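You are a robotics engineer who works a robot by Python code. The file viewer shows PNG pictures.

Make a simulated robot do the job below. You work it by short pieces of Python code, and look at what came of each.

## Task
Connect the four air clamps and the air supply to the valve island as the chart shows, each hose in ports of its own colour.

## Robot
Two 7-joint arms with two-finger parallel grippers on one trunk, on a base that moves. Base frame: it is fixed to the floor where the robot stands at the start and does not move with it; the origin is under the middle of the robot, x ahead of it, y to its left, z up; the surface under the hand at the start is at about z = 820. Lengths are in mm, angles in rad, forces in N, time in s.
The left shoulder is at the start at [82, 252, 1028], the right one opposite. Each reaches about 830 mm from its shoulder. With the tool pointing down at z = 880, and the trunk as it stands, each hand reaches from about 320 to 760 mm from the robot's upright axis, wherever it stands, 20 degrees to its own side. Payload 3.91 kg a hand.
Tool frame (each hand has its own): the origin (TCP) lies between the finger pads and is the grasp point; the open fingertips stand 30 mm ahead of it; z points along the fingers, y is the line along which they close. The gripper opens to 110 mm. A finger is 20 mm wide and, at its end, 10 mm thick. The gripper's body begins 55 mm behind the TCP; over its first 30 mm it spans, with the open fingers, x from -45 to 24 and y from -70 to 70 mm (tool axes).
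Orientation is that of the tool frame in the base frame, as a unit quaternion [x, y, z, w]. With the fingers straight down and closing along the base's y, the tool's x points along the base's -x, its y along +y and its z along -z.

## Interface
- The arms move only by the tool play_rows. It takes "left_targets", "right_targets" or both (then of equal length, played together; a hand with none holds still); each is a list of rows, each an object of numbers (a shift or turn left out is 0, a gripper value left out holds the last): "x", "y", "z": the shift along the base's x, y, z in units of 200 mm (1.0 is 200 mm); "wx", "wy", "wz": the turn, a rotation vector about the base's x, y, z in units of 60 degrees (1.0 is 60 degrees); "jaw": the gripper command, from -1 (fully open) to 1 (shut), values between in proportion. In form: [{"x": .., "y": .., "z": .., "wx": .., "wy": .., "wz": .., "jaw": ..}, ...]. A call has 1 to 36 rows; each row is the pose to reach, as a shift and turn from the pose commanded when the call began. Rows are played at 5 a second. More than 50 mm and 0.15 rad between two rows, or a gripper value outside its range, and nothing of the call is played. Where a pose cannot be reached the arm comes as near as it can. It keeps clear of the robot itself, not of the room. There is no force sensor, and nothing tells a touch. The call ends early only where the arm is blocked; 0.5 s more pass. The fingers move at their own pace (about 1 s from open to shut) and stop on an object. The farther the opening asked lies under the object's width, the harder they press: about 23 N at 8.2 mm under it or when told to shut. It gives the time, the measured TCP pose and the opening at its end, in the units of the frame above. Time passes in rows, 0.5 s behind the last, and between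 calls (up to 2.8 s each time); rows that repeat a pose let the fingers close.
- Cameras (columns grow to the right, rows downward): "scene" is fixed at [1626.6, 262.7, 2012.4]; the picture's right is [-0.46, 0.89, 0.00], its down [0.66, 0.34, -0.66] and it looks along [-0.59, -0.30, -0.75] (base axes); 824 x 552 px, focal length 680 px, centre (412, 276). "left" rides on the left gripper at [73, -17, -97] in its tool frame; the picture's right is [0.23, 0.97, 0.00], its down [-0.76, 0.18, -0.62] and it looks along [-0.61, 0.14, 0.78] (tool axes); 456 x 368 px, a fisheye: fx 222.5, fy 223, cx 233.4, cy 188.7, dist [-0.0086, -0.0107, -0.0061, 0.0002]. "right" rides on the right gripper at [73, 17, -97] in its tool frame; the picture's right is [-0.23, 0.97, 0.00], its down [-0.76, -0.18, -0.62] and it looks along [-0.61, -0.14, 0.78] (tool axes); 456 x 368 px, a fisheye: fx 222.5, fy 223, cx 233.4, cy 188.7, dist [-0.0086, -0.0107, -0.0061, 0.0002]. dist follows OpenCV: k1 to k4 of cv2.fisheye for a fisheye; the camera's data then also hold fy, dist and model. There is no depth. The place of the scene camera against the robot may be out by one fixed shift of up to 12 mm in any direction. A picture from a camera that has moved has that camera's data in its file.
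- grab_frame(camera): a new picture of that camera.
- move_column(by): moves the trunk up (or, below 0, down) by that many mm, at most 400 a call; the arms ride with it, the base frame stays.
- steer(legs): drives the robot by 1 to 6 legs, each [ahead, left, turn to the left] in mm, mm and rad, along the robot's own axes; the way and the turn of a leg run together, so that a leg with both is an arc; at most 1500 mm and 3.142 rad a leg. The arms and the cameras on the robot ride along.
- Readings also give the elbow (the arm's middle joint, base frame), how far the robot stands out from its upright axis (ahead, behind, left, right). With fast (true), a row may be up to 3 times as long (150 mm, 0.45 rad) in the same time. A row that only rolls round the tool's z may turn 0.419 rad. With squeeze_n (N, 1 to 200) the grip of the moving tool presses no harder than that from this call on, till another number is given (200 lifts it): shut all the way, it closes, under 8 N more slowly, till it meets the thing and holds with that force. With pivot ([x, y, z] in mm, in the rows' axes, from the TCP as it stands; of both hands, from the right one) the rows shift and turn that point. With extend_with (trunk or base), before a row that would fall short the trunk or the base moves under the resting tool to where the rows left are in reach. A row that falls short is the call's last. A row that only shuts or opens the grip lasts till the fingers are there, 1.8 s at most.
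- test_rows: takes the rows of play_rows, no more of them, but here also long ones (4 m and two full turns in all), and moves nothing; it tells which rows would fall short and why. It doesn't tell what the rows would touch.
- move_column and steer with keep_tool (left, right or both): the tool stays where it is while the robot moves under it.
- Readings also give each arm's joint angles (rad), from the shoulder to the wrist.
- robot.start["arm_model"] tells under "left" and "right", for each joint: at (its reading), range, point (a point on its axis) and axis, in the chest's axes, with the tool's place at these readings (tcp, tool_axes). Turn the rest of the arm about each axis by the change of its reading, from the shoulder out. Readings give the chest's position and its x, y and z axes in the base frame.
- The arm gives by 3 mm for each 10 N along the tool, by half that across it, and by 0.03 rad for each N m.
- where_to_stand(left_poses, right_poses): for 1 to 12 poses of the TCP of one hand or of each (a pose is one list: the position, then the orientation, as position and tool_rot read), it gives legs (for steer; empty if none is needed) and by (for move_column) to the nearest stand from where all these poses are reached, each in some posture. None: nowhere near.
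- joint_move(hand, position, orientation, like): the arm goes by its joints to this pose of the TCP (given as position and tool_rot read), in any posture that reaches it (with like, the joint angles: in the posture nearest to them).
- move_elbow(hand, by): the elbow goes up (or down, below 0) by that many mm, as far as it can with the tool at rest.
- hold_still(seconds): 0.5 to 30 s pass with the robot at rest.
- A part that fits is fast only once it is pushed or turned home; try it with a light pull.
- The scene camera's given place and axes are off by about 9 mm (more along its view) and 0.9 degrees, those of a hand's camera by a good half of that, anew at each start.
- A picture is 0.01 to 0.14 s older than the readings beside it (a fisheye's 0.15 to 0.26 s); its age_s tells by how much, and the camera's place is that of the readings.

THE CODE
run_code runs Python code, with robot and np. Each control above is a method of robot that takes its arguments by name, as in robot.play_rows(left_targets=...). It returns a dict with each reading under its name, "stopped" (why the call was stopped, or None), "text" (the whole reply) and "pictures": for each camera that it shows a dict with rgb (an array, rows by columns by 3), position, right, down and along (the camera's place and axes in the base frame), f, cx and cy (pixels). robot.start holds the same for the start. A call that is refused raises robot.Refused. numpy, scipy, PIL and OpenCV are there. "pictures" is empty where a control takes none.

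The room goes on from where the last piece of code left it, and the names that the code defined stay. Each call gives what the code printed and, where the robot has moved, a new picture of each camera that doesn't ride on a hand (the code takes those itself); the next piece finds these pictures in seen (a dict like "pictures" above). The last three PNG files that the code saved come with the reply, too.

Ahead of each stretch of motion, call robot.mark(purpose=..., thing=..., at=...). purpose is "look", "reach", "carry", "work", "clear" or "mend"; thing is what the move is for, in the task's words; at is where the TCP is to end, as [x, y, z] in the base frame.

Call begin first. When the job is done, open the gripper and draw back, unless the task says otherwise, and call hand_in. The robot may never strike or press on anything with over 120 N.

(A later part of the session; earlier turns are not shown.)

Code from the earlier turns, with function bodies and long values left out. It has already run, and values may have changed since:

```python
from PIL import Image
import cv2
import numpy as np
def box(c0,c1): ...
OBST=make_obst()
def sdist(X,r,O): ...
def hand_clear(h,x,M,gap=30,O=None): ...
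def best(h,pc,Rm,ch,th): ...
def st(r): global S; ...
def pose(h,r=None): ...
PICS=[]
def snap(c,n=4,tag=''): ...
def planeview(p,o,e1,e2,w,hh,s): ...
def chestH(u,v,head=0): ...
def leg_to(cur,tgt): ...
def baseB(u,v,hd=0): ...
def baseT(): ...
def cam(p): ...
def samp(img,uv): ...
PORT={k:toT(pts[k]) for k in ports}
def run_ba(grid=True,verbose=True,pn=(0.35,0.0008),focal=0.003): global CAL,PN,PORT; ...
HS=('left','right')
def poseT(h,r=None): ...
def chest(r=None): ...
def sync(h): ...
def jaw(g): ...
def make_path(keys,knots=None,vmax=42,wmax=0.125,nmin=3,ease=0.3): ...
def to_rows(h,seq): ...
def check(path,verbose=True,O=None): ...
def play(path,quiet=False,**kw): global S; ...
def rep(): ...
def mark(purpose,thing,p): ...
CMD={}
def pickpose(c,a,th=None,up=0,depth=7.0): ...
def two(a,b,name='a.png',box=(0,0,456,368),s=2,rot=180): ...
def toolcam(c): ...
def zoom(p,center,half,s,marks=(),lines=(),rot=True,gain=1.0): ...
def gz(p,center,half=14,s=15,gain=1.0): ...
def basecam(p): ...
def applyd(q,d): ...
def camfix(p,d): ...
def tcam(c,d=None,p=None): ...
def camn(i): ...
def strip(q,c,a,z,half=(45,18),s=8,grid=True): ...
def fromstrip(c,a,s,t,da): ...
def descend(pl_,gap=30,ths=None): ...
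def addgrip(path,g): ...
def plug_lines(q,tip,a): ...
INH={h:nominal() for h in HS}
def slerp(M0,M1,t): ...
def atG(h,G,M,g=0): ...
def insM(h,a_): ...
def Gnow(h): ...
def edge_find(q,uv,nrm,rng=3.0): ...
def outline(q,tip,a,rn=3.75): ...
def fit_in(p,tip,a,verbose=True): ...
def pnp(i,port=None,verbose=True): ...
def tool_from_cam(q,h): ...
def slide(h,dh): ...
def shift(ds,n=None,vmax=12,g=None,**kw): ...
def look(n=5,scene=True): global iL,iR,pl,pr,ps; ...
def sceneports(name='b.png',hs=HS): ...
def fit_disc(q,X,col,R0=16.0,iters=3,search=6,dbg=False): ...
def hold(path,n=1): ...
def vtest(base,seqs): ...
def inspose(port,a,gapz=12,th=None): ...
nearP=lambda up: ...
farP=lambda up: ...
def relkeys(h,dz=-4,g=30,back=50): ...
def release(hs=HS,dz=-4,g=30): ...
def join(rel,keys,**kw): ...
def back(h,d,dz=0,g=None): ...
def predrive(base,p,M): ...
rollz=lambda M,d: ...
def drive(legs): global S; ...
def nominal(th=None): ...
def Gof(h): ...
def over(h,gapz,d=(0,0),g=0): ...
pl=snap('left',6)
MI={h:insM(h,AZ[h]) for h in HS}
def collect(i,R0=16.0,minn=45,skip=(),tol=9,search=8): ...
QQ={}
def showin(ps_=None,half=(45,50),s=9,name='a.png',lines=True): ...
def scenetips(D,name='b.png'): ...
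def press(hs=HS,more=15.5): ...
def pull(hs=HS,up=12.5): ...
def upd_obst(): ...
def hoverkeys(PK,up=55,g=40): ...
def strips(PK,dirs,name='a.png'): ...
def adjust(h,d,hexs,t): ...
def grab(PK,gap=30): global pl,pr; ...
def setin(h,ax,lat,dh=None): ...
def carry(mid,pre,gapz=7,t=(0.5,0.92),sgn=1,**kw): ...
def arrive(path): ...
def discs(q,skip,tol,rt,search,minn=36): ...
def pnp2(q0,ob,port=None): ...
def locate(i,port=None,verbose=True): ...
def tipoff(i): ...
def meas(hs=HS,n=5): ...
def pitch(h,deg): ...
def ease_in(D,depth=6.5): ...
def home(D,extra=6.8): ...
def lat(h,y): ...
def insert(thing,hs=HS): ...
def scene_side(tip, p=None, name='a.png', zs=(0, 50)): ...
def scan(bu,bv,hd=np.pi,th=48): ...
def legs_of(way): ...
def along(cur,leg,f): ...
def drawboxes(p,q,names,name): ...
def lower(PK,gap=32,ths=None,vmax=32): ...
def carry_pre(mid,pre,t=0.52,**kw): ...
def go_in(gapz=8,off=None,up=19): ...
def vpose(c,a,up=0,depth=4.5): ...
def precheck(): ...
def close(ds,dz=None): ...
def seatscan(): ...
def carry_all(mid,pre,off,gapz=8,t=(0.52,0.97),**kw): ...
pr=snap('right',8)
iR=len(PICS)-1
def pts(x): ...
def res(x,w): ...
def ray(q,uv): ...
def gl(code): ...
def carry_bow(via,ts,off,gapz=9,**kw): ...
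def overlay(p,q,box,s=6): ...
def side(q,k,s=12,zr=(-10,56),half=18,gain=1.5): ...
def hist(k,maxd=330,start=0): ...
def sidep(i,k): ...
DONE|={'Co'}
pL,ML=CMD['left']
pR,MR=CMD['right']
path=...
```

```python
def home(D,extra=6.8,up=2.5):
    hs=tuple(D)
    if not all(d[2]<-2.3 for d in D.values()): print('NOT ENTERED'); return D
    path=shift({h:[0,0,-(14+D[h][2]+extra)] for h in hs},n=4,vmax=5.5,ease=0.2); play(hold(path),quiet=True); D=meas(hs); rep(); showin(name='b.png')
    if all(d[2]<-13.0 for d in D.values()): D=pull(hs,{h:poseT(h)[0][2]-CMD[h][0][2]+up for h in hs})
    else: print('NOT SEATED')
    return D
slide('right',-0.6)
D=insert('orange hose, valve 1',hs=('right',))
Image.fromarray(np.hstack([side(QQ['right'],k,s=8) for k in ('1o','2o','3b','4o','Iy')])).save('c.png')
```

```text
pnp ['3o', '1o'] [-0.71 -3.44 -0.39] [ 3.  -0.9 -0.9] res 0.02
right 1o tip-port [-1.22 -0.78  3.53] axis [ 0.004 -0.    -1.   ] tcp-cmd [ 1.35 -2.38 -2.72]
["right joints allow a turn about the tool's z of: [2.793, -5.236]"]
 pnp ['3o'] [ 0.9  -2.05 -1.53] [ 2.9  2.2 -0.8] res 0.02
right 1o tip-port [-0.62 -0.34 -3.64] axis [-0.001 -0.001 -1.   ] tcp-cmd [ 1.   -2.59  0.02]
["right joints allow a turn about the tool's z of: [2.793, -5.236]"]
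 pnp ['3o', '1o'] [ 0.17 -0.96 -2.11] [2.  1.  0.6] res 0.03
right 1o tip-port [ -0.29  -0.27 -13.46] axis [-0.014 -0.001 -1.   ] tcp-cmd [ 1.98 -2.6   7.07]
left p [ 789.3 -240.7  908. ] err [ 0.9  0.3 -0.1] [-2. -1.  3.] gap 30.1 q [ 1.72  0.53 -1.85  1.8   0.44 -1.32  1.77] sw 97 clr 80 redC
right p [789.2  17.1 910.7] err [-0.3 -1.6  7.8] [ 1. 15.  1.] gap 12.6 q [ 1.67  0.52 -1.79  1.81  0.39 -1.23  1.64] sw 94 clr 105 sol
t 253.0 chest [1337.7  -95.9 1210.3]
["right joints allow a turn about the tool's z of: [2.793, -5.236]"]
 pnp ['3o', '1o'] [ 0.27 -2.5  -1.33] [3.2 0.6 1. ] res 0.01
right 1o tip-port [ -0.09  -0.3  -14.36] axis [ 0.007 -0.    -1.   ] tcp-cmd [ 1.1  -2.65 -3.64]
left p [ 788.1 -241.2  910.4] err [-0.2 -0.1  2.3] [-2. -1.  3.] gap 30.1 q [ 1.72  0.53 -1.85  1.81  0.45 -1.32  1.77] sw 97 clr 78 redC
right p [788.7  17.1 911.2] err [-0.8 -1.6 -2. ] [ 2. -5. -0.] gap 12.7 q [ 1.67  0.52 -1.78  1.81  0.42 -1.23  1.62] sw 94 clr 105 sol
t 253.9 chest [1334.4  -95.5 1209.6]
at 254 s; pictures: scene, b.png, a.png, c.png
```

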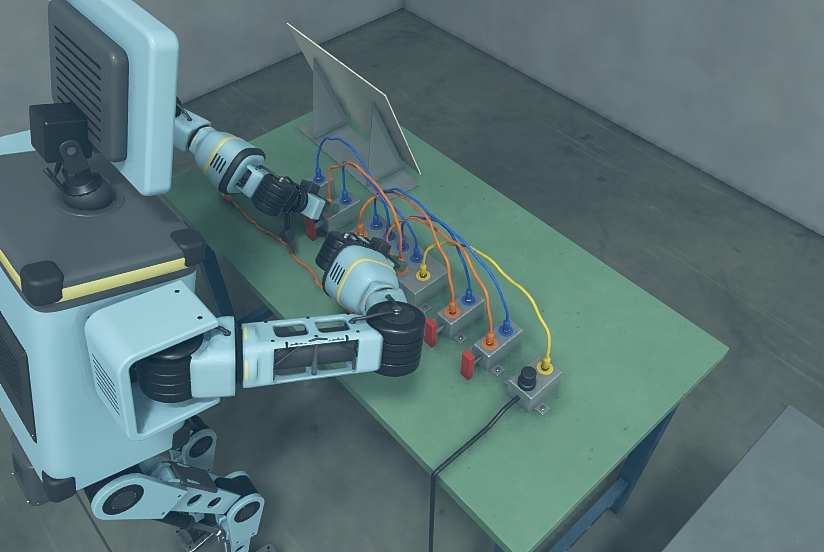

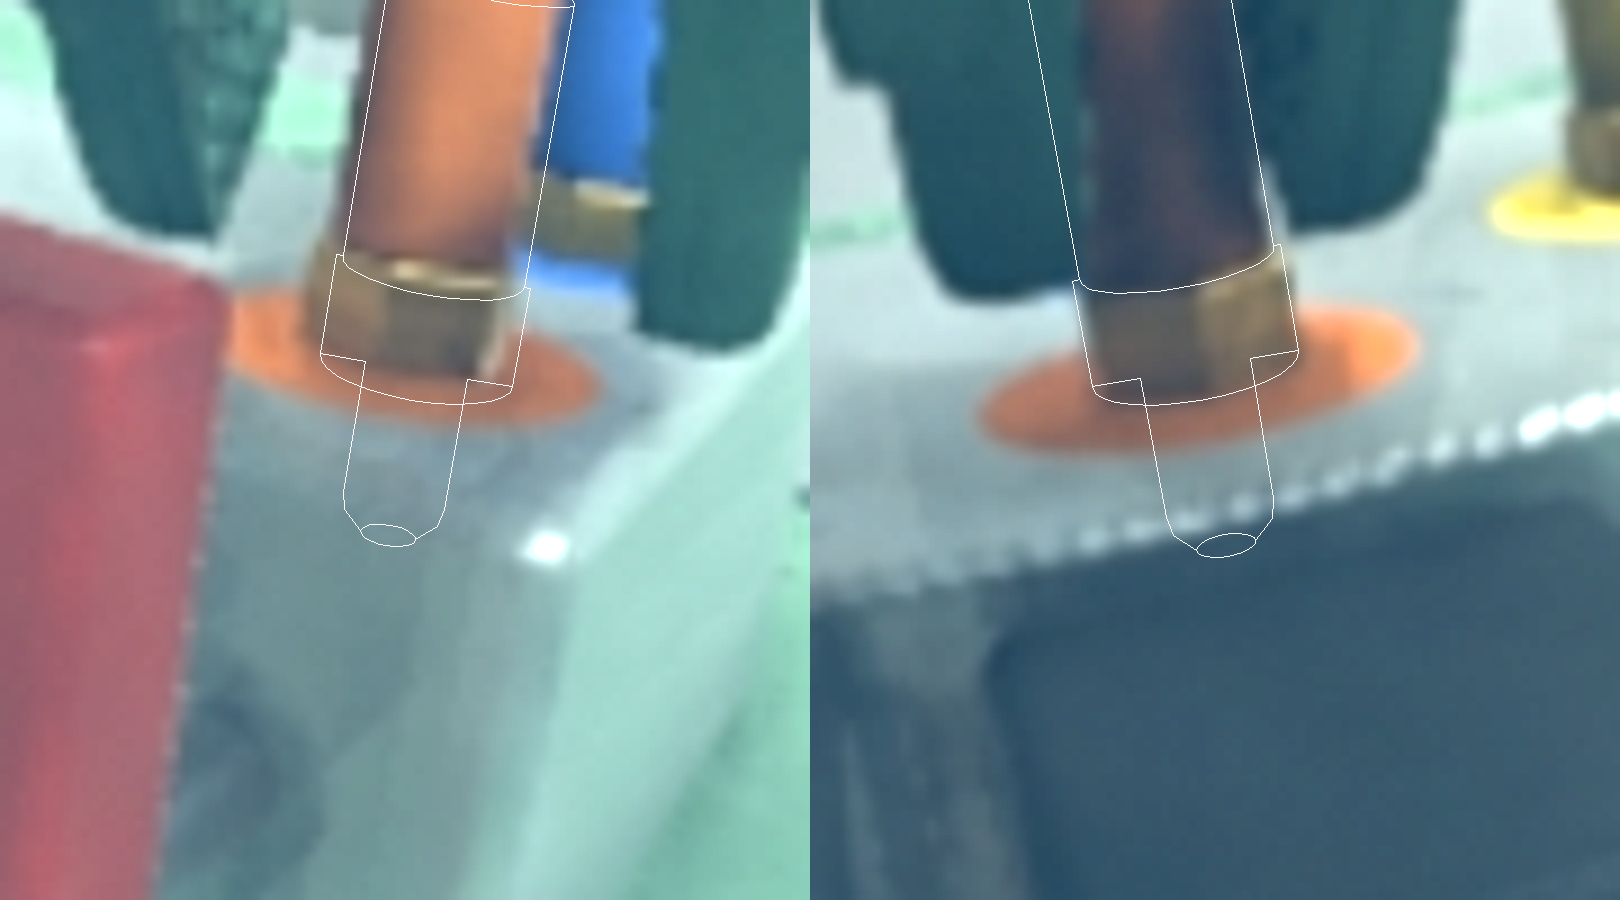

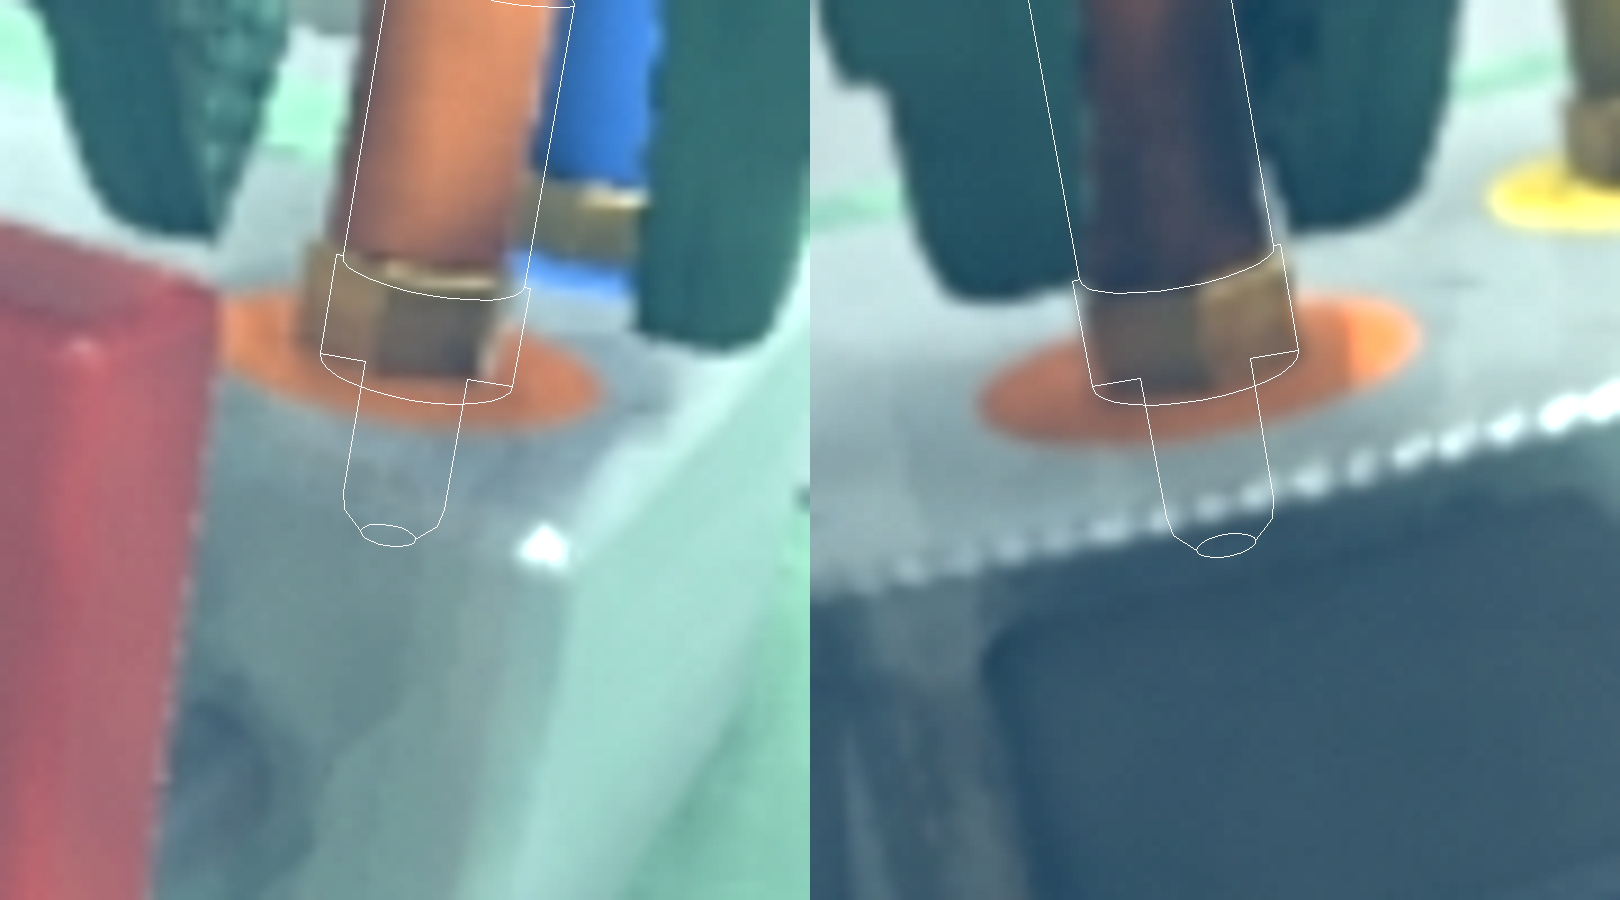

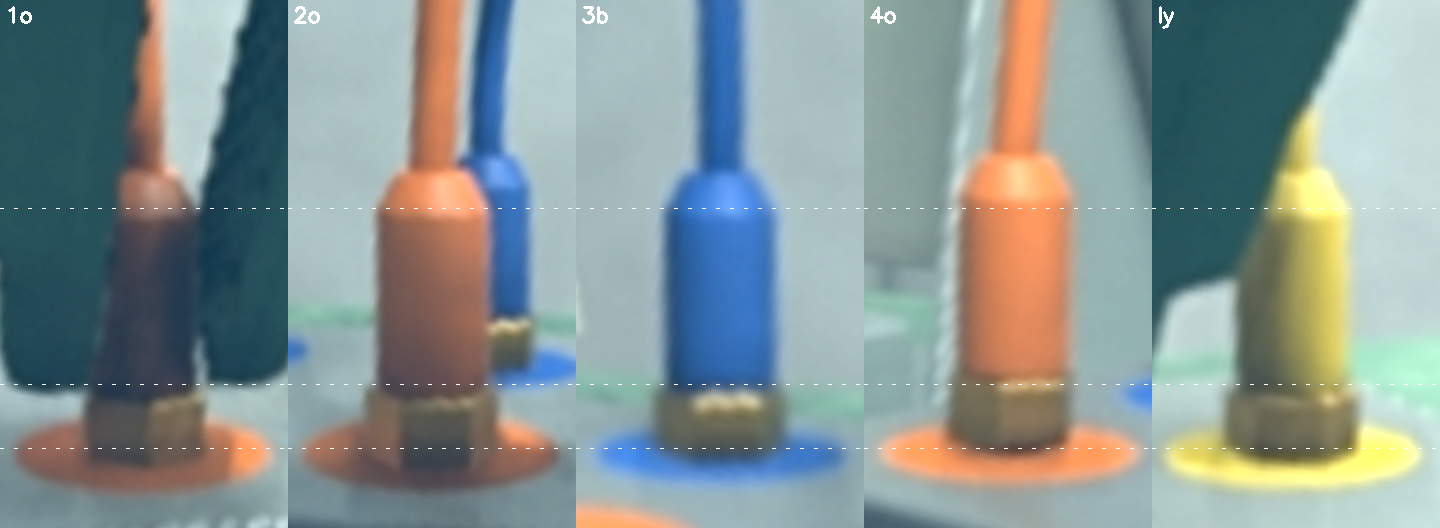

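```python
path=shift({'right':[0,0,1.5]},n=1,vmax=3); play(hold(path,2)); D=meas(('right',))
Image.fromarray(np.hstack([side(QQ['right'],k,s=8) for k in ('1o','2o','3b','4o','Iy')])).save('c.png')
```

```text
["right joints allow a turn about the tool's z of: [2.793, -5.236]"]
left p [ 787.8 -240.9  910.9] err [-0.5  0.1  2.8] [-2. -1.  3.] gap 30.1 q [ 1.72  0.53 -1.85  1.81  0.45 -1.32  1.77] sw 97 clr 78 redC
right p [789.3  17.6 911. ] err [-0.3 -1.1 -3.7] [ -2. -12.   4.] gap 12.7 q [ 1.69  0.52 -1.8   1.81  0.44 -1.23  1.63] sw 94 clr 107 sol
t 254.6 chest [1334.1  -95.3 1209.4]
 pnp ['3o', '1o'] [ 0.56 -1.72 -1.57] [2.6 1.5 0. ] res 0.01
right 1o tip-port [ -0.05  -0.27 -14.13] axis [ 0.014 -0.001 -1.   ] tcp-cmd [ 0.8  -2.5  -4.77]
at 255 s; pictures: scene, a.png, c.png
```

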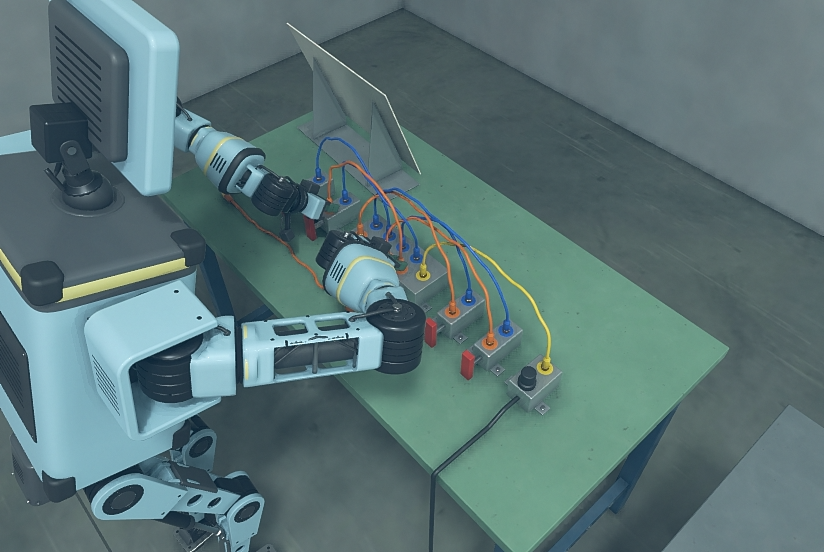

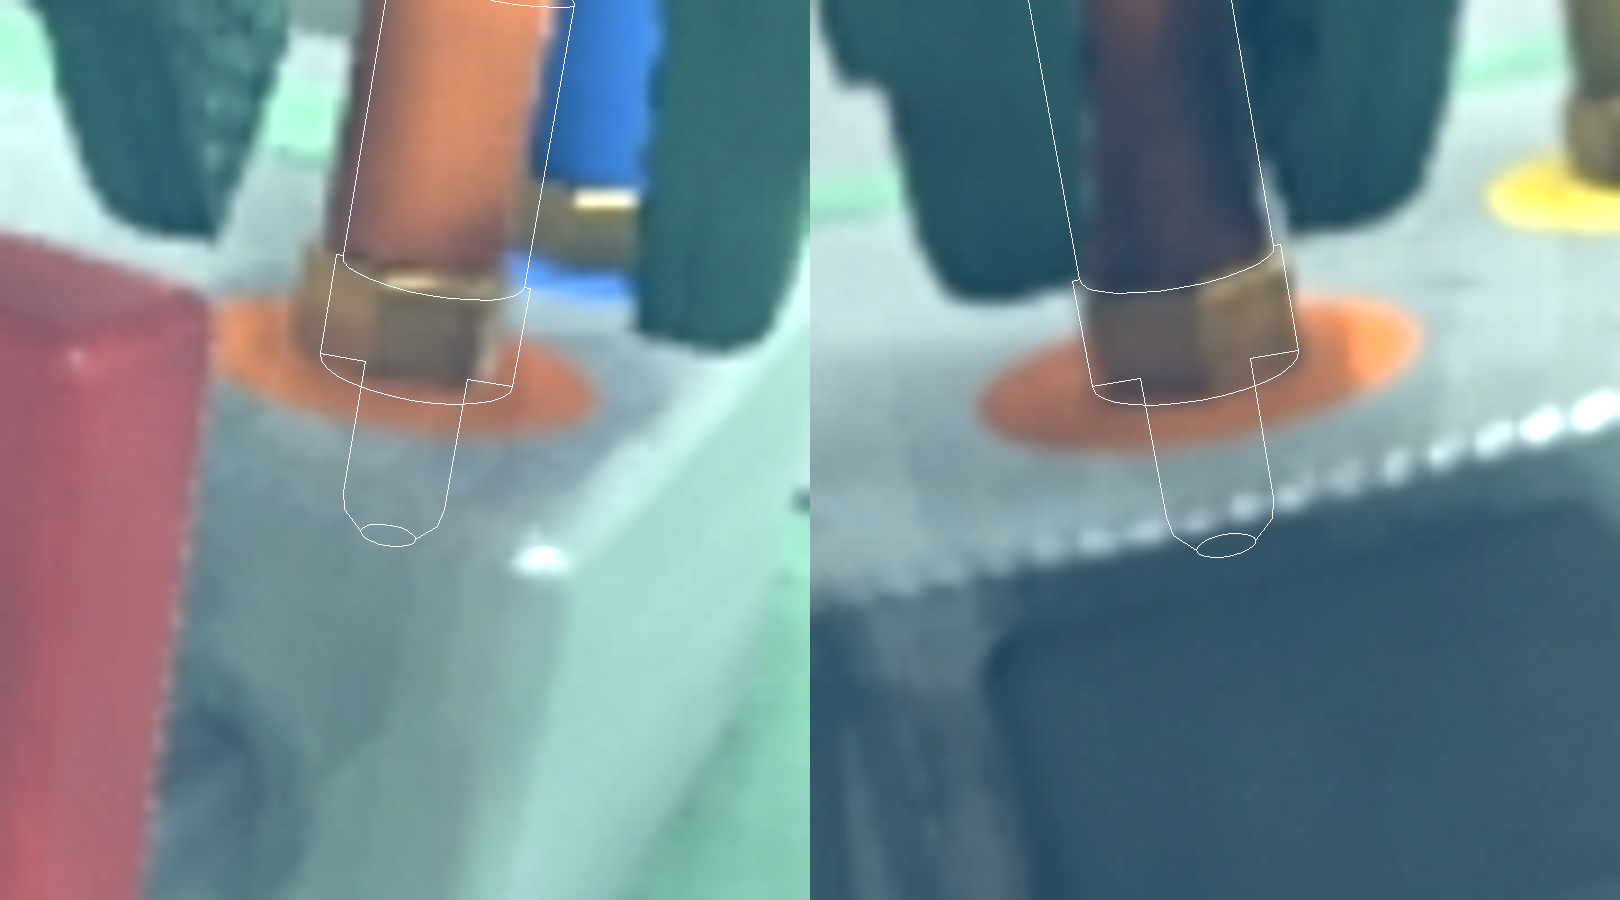

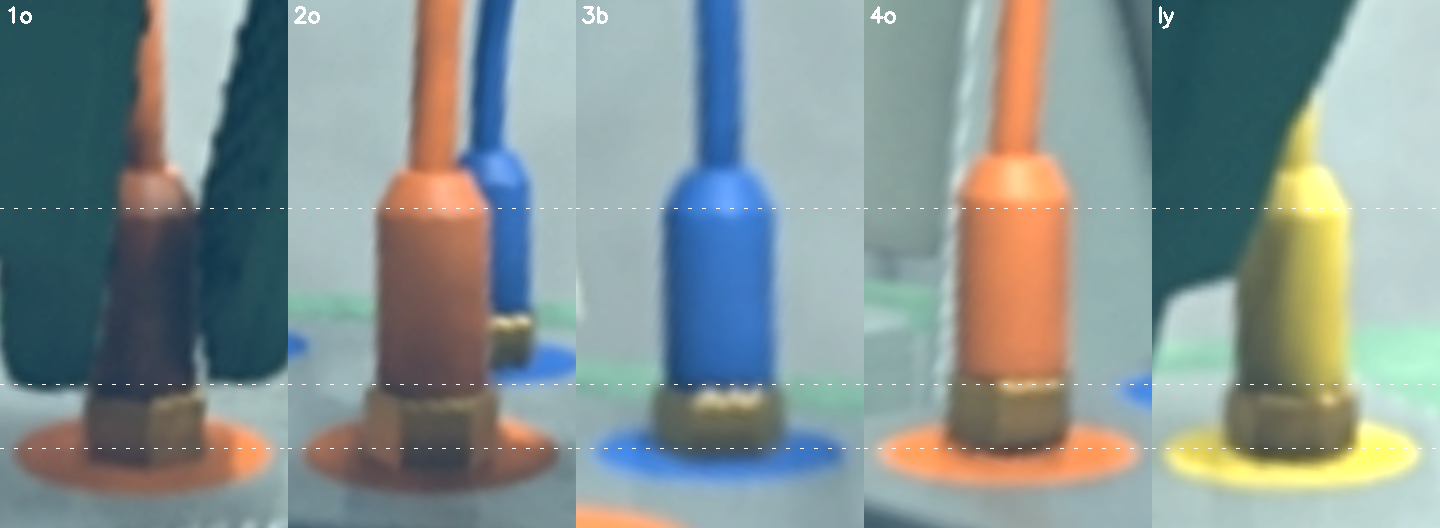

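```python
DONE|={'1o'}; DONE-={'4o','Ao'}; 
for k_ in ('plug4o','plugAo'): OBST.pop(k_,None)
upd_obst()
def deep(th,fwd=19.8,ax=49.8):
    t=np.radians(th); a=np.array([np.sin(t),0,np.cos(t)]); hh=np.array([-np.cos(t),0,np.sin(t)]); return fwd*hh+ax*a,a
print(nominal(48)[0], deep(48)[0])
bk={h:back(h,52,-4 if h=='right' else 0,30) for h in HS}
INH_old=dict(INH); THH={'left':48,'right':48}
for h in HS: INH[h]=deep(48)
TARG={'left':'4o','right':'Ao'}; seatscan()
AZ={'left':185,'right':166}
for h in HS: MI[h]=insM(h,AZ[h])
tg={'left':over('left',-12.3+1.3,(-1.2,1.2),30),'right':over('right',-12.3+1.5,(-1.5,2.2),30)}
keys={}
for h in HS:
    p,M,g=tg[h]; p1=p-50*M[:,2]; pm=0.5*(bk[h][0]+p1)+[14,0,8]
    keys[h]=[bk[h],(pm,slerp(bk[h][1],M,0.5),30),(p1,M,30),tg[h]]
rel={'left':[(*CMD['left'],30)]*2,'right':release(('right',))['right']}
path=hold(join(rel,keys,vmax=34,wmax=0.14,ease=0.25,knots=[0,0.2,0.48,0.76,1])); rp=check(path)
On={k:v for k,v in OBST.items() if k!='table'}; On2=dict(On); On2.update({'p'+k:box(PORT[k]-[8,8,0],PORT[k]+[8,8,38]) for k in ('4o','Ao')})
for h in HS: print([(*(int(x) for x in p),int(hand_clear(h,p,M,g,O=On2)[0])) for p,M,g in path[h]])
```

```text
[20.71767002  0.         49.18082812] [23.7598263   0.         48.03697174]
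left [(160, 25, 'sol'), (170, 26, 'sol'), (175, 26, 'sol'), (180, 26, 'sol'), (185, 26, 'sol'), (190, 26, 'sol'), (195, 25, 'sol'), (200, 25, 'sol')]
right [(160, 18, 'redA'), (170, 19, 'redA'), (175, 20, 'redA'), (180, 22, 'redA'), (185, 20, 'redA'), (190, 19, 'redA'), (195, 19, 'redA'), (200, 18, 'redA')]
left rows 25 arm (77, 'redC', 10, 0) hand (8, 'plugCo', 83, 1) margin 0.46 err 0.000 [ 1.67  0.25 -1.77  1.64  0.46 -1.38  1.72] sw 91
right rows 25 arm (81, 'redA', 10, 24) hand (2, 'plug1o', 83, 0) margin 0.36 err 0.000 [ 1.66  1.1  -1.76  1.85  0.43 -0.95  1.5 ] sw 100
arm-arm 100
every row is in reach
[(788, -241, 908, 7), (788, -241, 908, 7), (791, -241, 911, 9), (797, -240, 916, 13), (805, -240, 923, 20), (814, -238, 932, 22), (823, -236, 940, 28), (828, -232, 944, 32), (832, -224, 947, 35), (835, -212, 949, 37), (837, -199, 951, 41), (839, -185, 952, 48), (839, -173, 952, 55), (838, -159, 951, 57), (835, -144, 950, 54), (832, -131, 949, 51), (827, -123, 947, 49), (823, -121, 945, 45), (817, -121, 940, 37), (809, -121, 932, 27), (801, -122, 925, 18), (795, -123, 919, 11), (790, -124, 915, 9), (787, -124, 912, 9), (787, -124, 912, 9)]
[(789, 18, 910, -3), (789, 18, 910, 8), (792, 18, 913, 9), (798, 18, 919, 12), (806, 18, 926, 21), (816, 18, 935, 33), (824, 18, 942, 44), (829, 20, 946, 50), (833, 36, 949, 53), (836, 64, 951, 59), (838, 98, 952, 64), (839, 131, 953, 45), (840, 160, 953, 41), (838, 191, 953, 41), (835, 224, 951, 40), (831, 254, 950, 38), (827, 275, 947, 35), (822, 282, 945, 33), (816, 286, 940, 28), (808, 288, 932, 25), (801, 289, 925, 16), (795, 290, 919, 11), (790, 290, 915, 10), (788, 290, 912, 10), (788, 290, 912, 10)]
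at 255 s; pictures: scene
```

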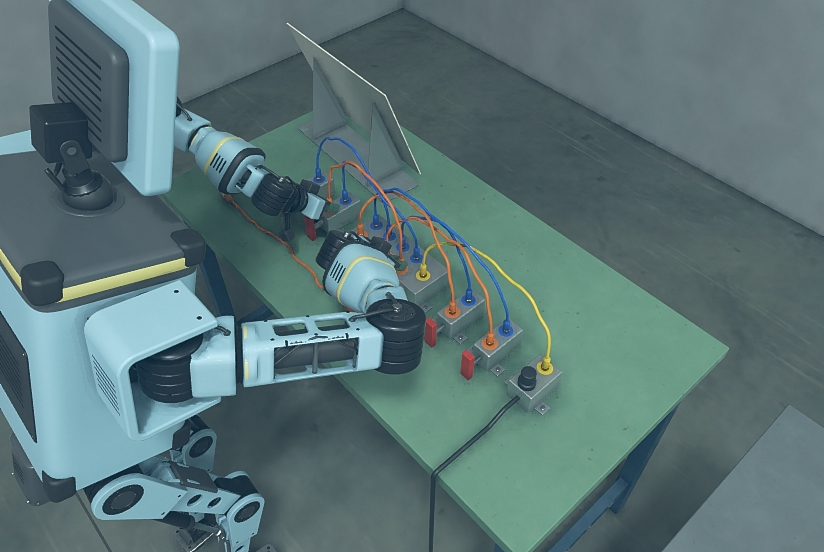

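```python
k=7
mark('clear','orange hose, valve 1 to clamp C',path['right'][k-1][0])
play({h:path[h][:k] for h in HS},quiet=True); look(4)
qq={'left':locate(iL),'right':locate(iR)}
Image.fromarray(np.hstack([side(qq['right'],k_,s=8,half=15) for k_ in ('1o','2o','1b','Iy')]+[side(qq['left'],k_,s=8,half=15) for k_ in ('Co','Cb','Db')])).save('b.png')
mark('mend','orange hoses, valve 4 and clamp A',path['right'][-1][0])
play(hold({h:path[h][k:] for h in HS})); D=meas(HS); two(pl,pr,'c.png')
```

```text
["left joints allow a turn about the tool's z of: [5.411, -2.618]", "right joints allow a turn about the tool's z of: [2.793, -5.236]"]
 pnp ['Do', '4o', '3o'] [ 0.75 -2.58 -0.88] [ 3.4 -0.3  3.2] res 0.07
 pnp ['4o', '3o'] [ 0.49 -1.47 -0.93] [ 2.9  1.3 -0.1] res 0.10
["left joints allow a turn about the tool's z of: [5.236, -2.443]", "right joints allow a turn about the tool's z of: [3.316, -4.887]"]
left p [ 787.6 -126.   912.6] err [-0.4 -1.4  0.2] [-1. -2.  2.] gap 30.1 q [ 1.7   0.24 -1.82  1.63  0.49 -1.35  1.75] sw 94 clr 108 sol
right p [790.2 290.8 912.1] err [ 2.  -0.  -0.5] [-2. -1.  4.] gap 30.3 q [ 1.71  1.09 -1.83  1.84  0.43 -0.92  1.53] sw 103 clr 82 redA
t 260.4 chest [1337.   -95.6 1210.9]
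 pnp ['4o', '3o'] [ 0.31 -1.57 -1.43] [2.3 0.2 0.8] res 0.04
left 4o tip-port [  0.33   0.43 -11.81] axis [ 0.005 -0.001 -1.   ] tcp-cmd [ 1.3  -0.68 -0.72]
 pnp ['Ao'] [ 0.55 -1.96 -0.35] [2.3 0.7 0.3] res 0.03
right Ao tip-port [  0.1    0.46 -12.88] axis [ 0.002 -0.003 -1.   ] tcp-cmd [ 1.51 -1.5  -2.02]
at 260 s; pictures: scene, b.png, a.png, c.png
```

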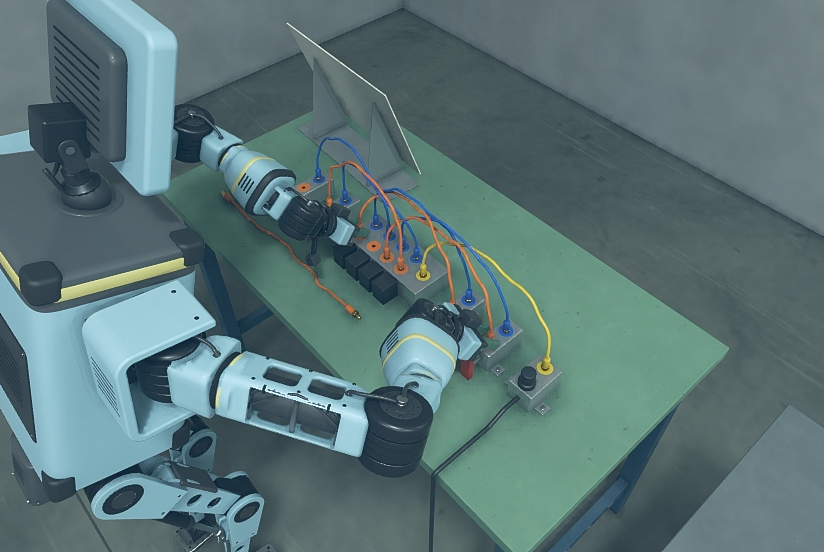

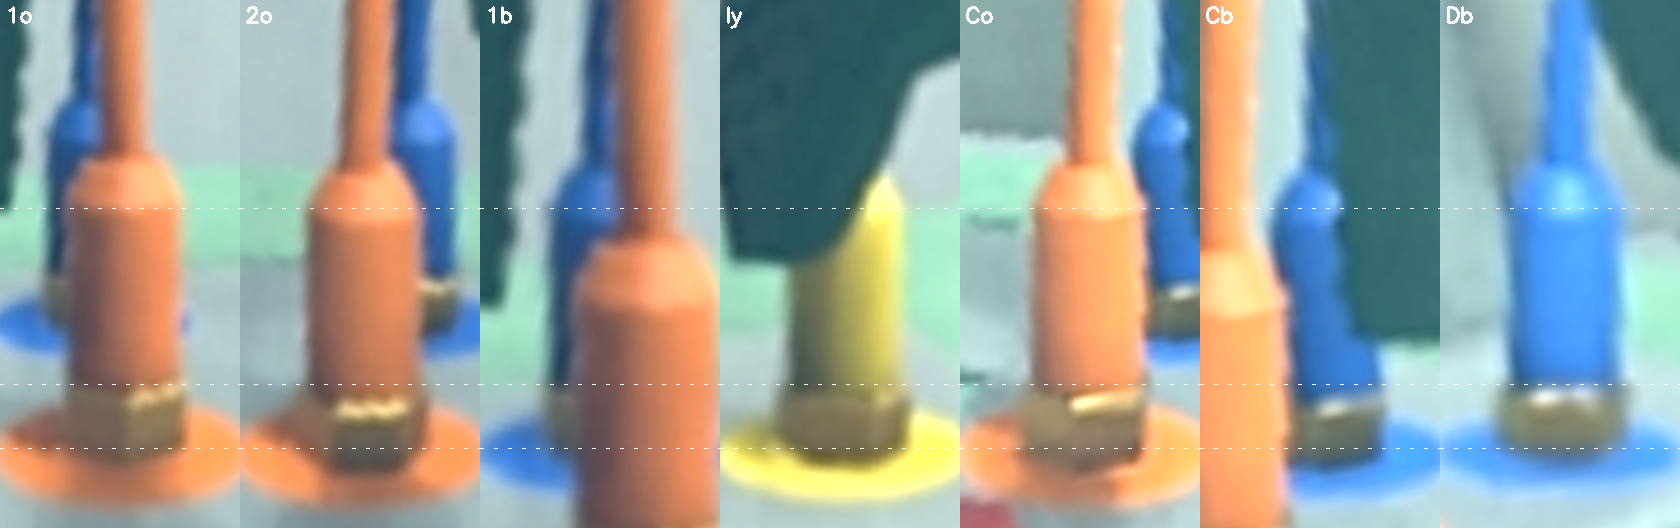

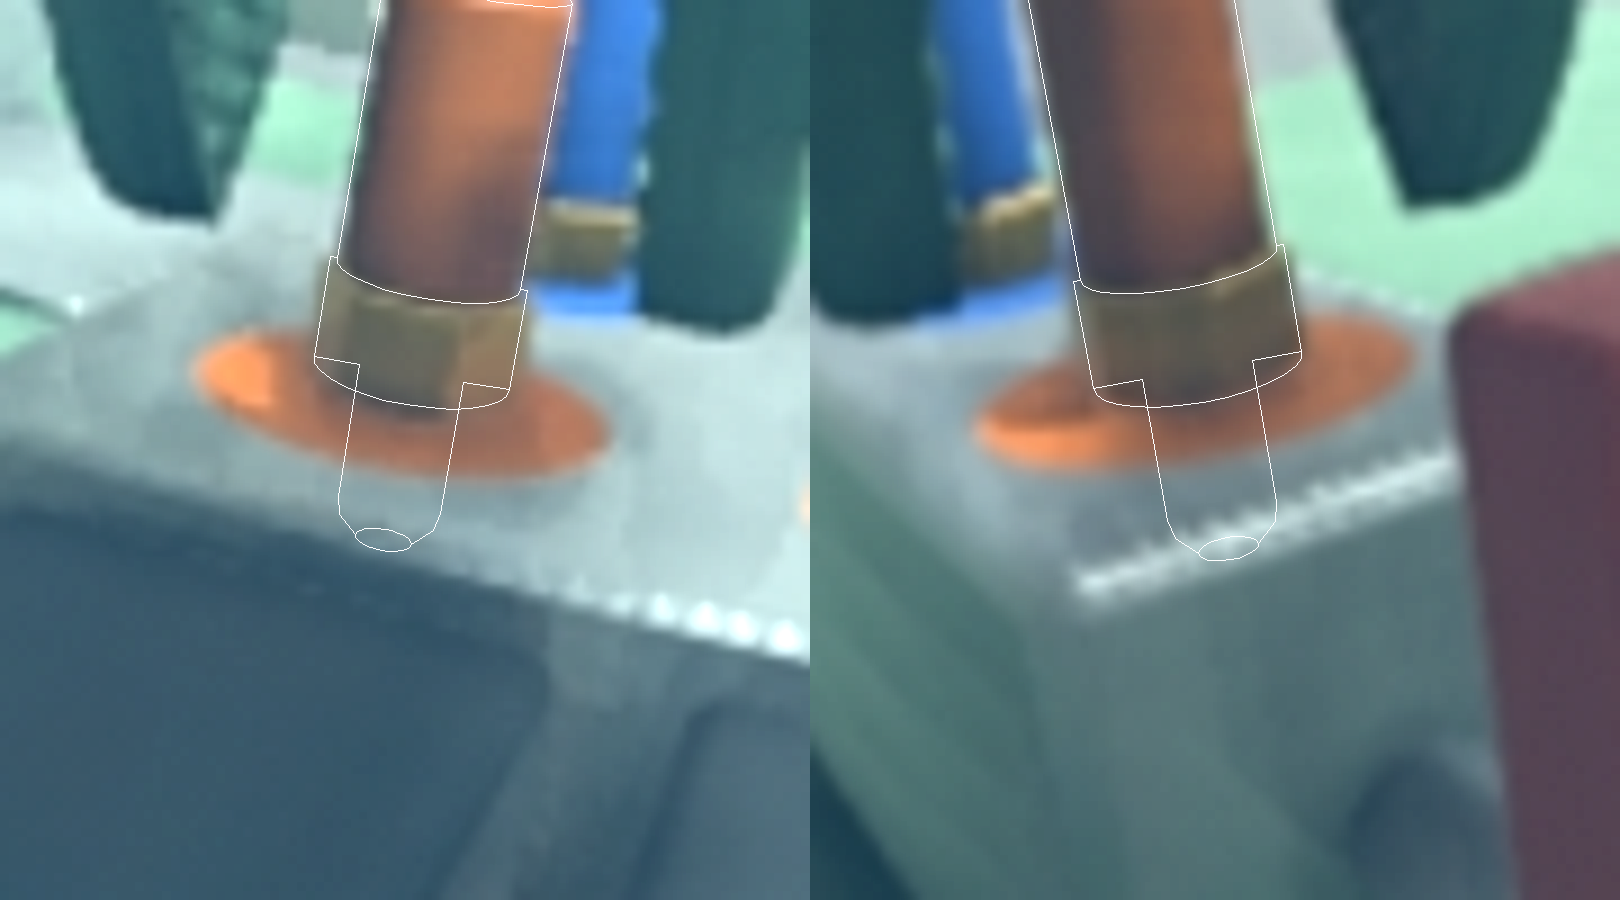

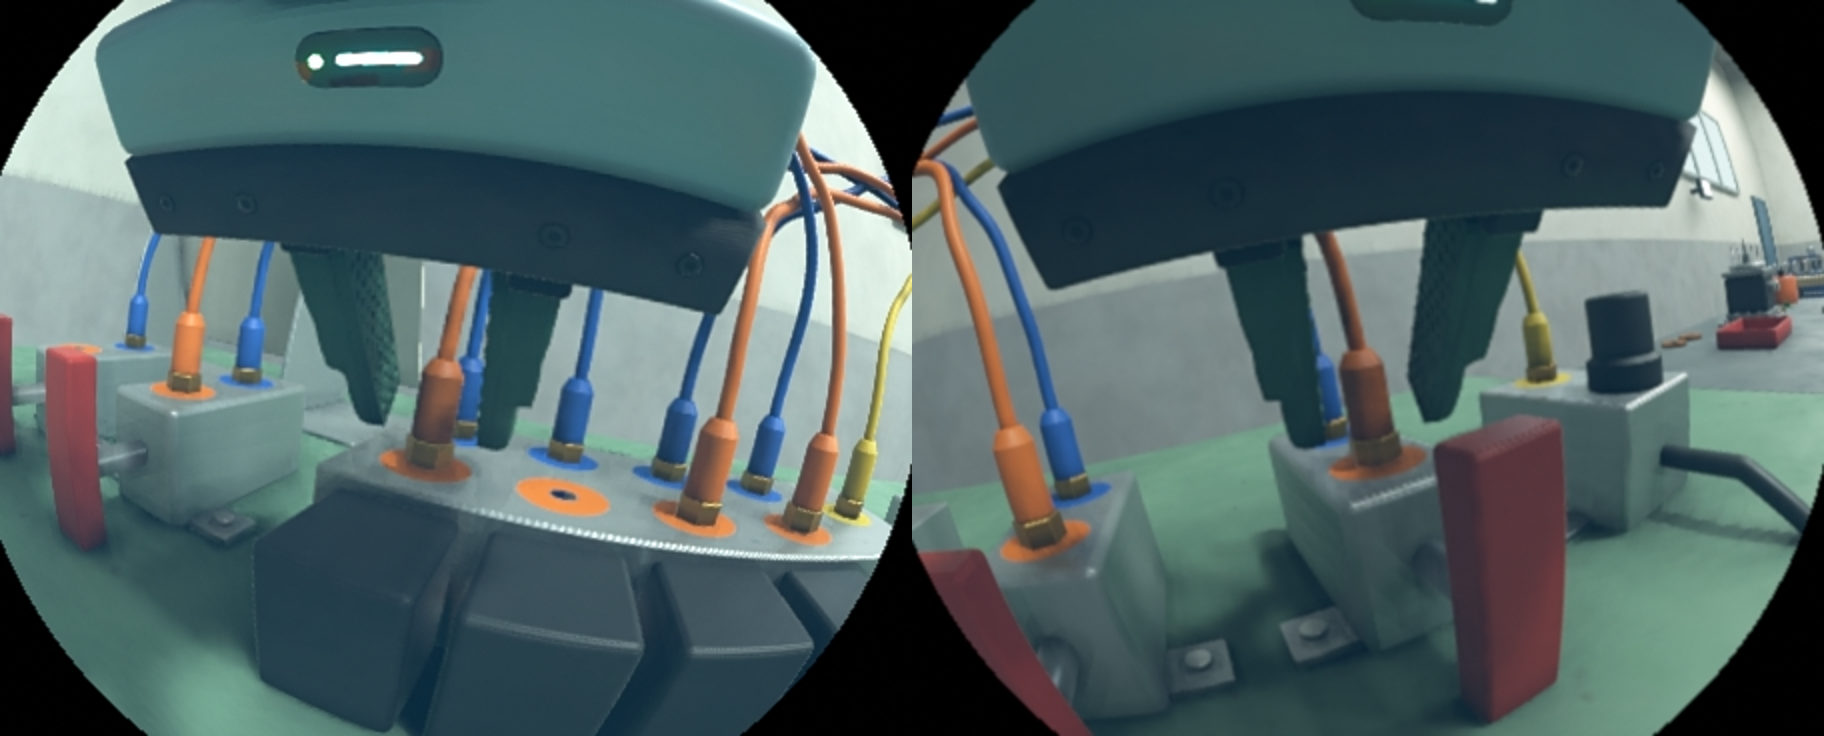

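```python
def side2(q,k,s=14,half=18,zr=(-9,42),gain=1.35):
    im=side(q,k,s=s,zr=zr,half=half,gain=gain); c=PORT[k]; r_=c-q['position']; n=np.cross(r_,[0,0,1.]); n/=np.linalg.norm(n); m=np.cross([0,0,1.],n)
    def to(X_):
        d=X_-q['position']; t=((c-q['position'])@m)/(d@m); Y=q['position']+d*t[:,None]-c; return np.stack([(Y@n+half)*s,(zr[1]-Y[:,2])*s],1)
    th=np.linspace(0,2*np.pi,60)
    for rad,z in ((16,0),(7,30),(7,8),(4.3,35.3)):
        uv=to(c+np.stack([rad*np.cos(th),rad*np.sin(th),z+0*th],1))
        for x,y in uv[::2]: cv2.circle(im,(int(x),int(y)),1,(0,255,0),-1)
    return im
look(10); D={h:tipoff(i) for h,i in (('left',iL),('right',iR))}
Image.fromarray(np.hstack([side2(QQ['left'],k_,s=11) for k_ in ('4o','2o','1o','Co')])).save('a.png')
Image.fromarray(np.hstack([side2(QQ['left'],k_,s=9) for k_ in ('3b','2b','1b','Iy','Cb')])).save('b.png')
Image.fromarray(np.hstack([side2(QQ['right'],k_,s=11) for k_ in ('Ao','Bo','Bb','Sy')])).save('c.png')
```

```text
pnp ['4o', '3o'] [ 0.31 -1.57 -1.46] [2.3 0.2 0.8] res 0.04
left 4o tip-port [  0.36   0.43 -11.81] axis [ 0.005 -0.001 -1.   ] tcp-cmd [ 1.32 -0.68 -0.72]
 pnp ['Ao'] [ 0.54 -1.95 -0.35] [2.3 0.7 0.3] res 0.03
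right Ao tip-port [  0.1    0.46 -12.87] axis [ 0.002 -0.003 -1.   ] tcp-cmd [ 1.51 -1.5  -2.02]
at 260 s; pictures: a.png, b.png, c.png
```

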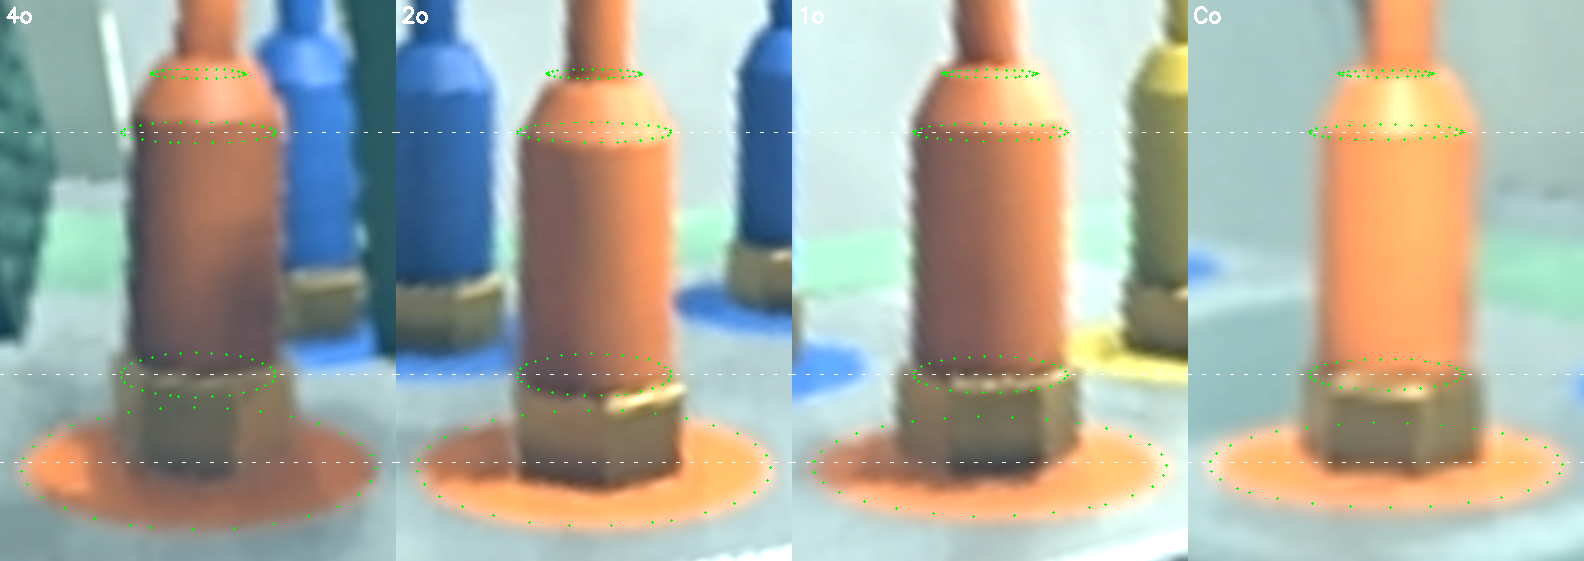

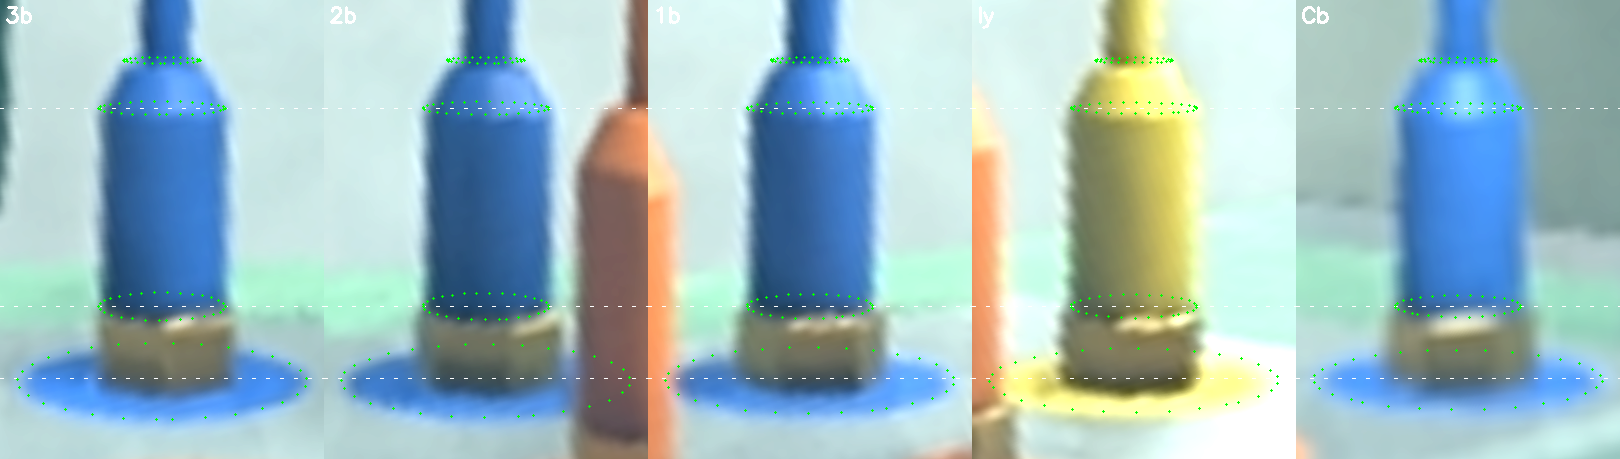

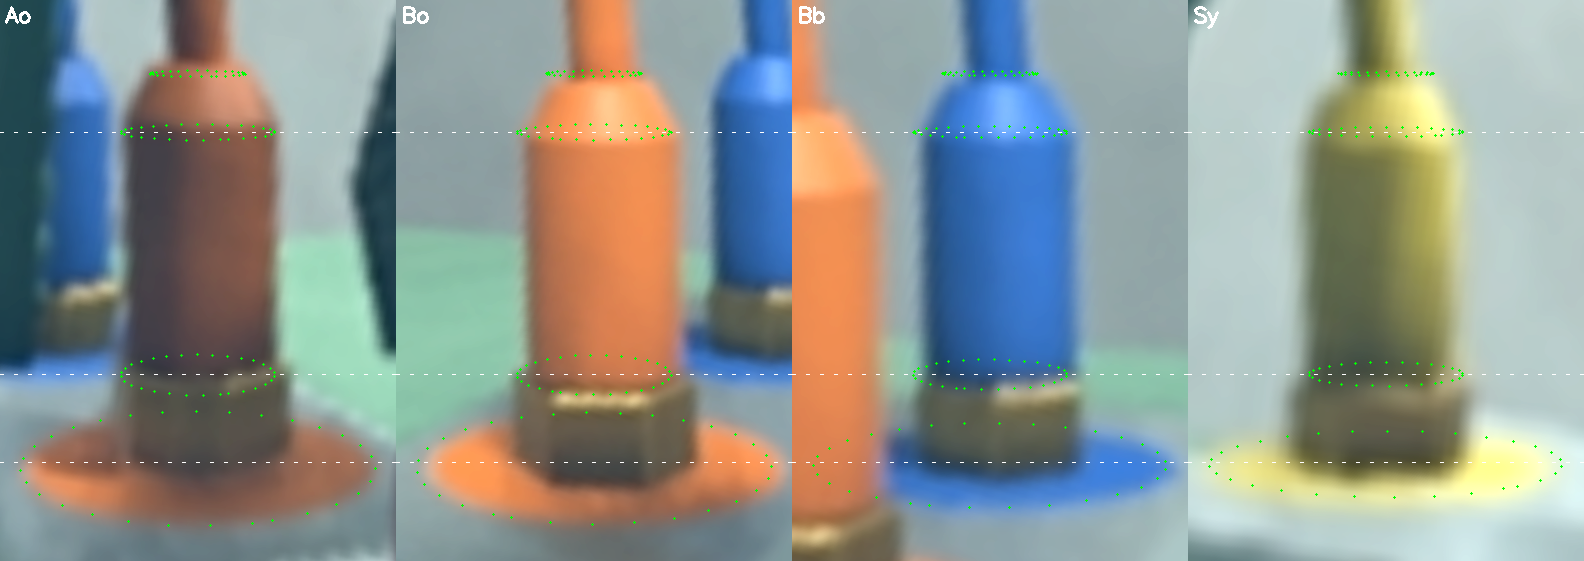

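```python
mark('mend','orange hoses, valve 4 and clamp A',CMD['right'][0]+[0,0,17])
path={h:[(CMD[h][0],CMD[h][1],0)]+[(CMD[h][0]+[0,0,z],CMD[h][1],0) for z in (0,3,8,13,17,17,17)] for h in HS}
play(path); D=meas(HS)
for p in (pl,pr): print('model',INH[p['cam']][0].round(2)); fit_in(p,*INH[p['cam']])
```

```text
["left joints allow a turn about the tool's z of: [5.236, -2.443]", "right joints allow a turn about the tool's z of: [1.745, -4.887]"]
left p [ 786.5 -124.4  930.5] err [-1.4  0.3  1.1] [-1. -3.  2.] gap 13.2 q [ 1.74  0.25 -1.81  1.66  0.53 -1.37  1.74] sw 95 clr 122 sol
right p [788.9 289.4 930.3] err [ 0.7 -1.5  0.7] [ 2. -1.  2.] gap 13.2 q [ 1.75  1.11 -1.82  1.87  0.47 -0.95  1.49] sw 101 clr 97 redA
t 262.7 chest [1336.   -94.7 1209. ]
 pnp ['Do', '4o', '3o'] [ 1.61 -1.51 -1.36] [ 3.1 -0.4  0.9] res 0.12
left 4o tip-port [-0.19  0.61  4.97] axis [ 0.007 -0.    -1.   ] tcp-cmd [ 0.67 -0.54 -0.9 ]
 pnp ['Ao'] [-0.79 -1.73 -0.59] [ 2.3 -1.1 -0.2] res 0.03
right Ao tip-port [0.02 1.06 4.64] axis [ 0.003 -0.    -1.   ] tcp-cmd [ 1.39 -1.07 -1.51]
model [23.76  0.   48.04]
left tip [25.47  0.11 49.58] dia 7.33 hex [0.59 0.29] sd 0.06 0.11 0.07
model [23.76  0.   48.04]
right tip [25.36  0.13 49.47] dia 7.32 hex [ 0.51 -0.03] sd 0.08 0.07 0.1
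at 263 s; pictures: scene, a.png
```

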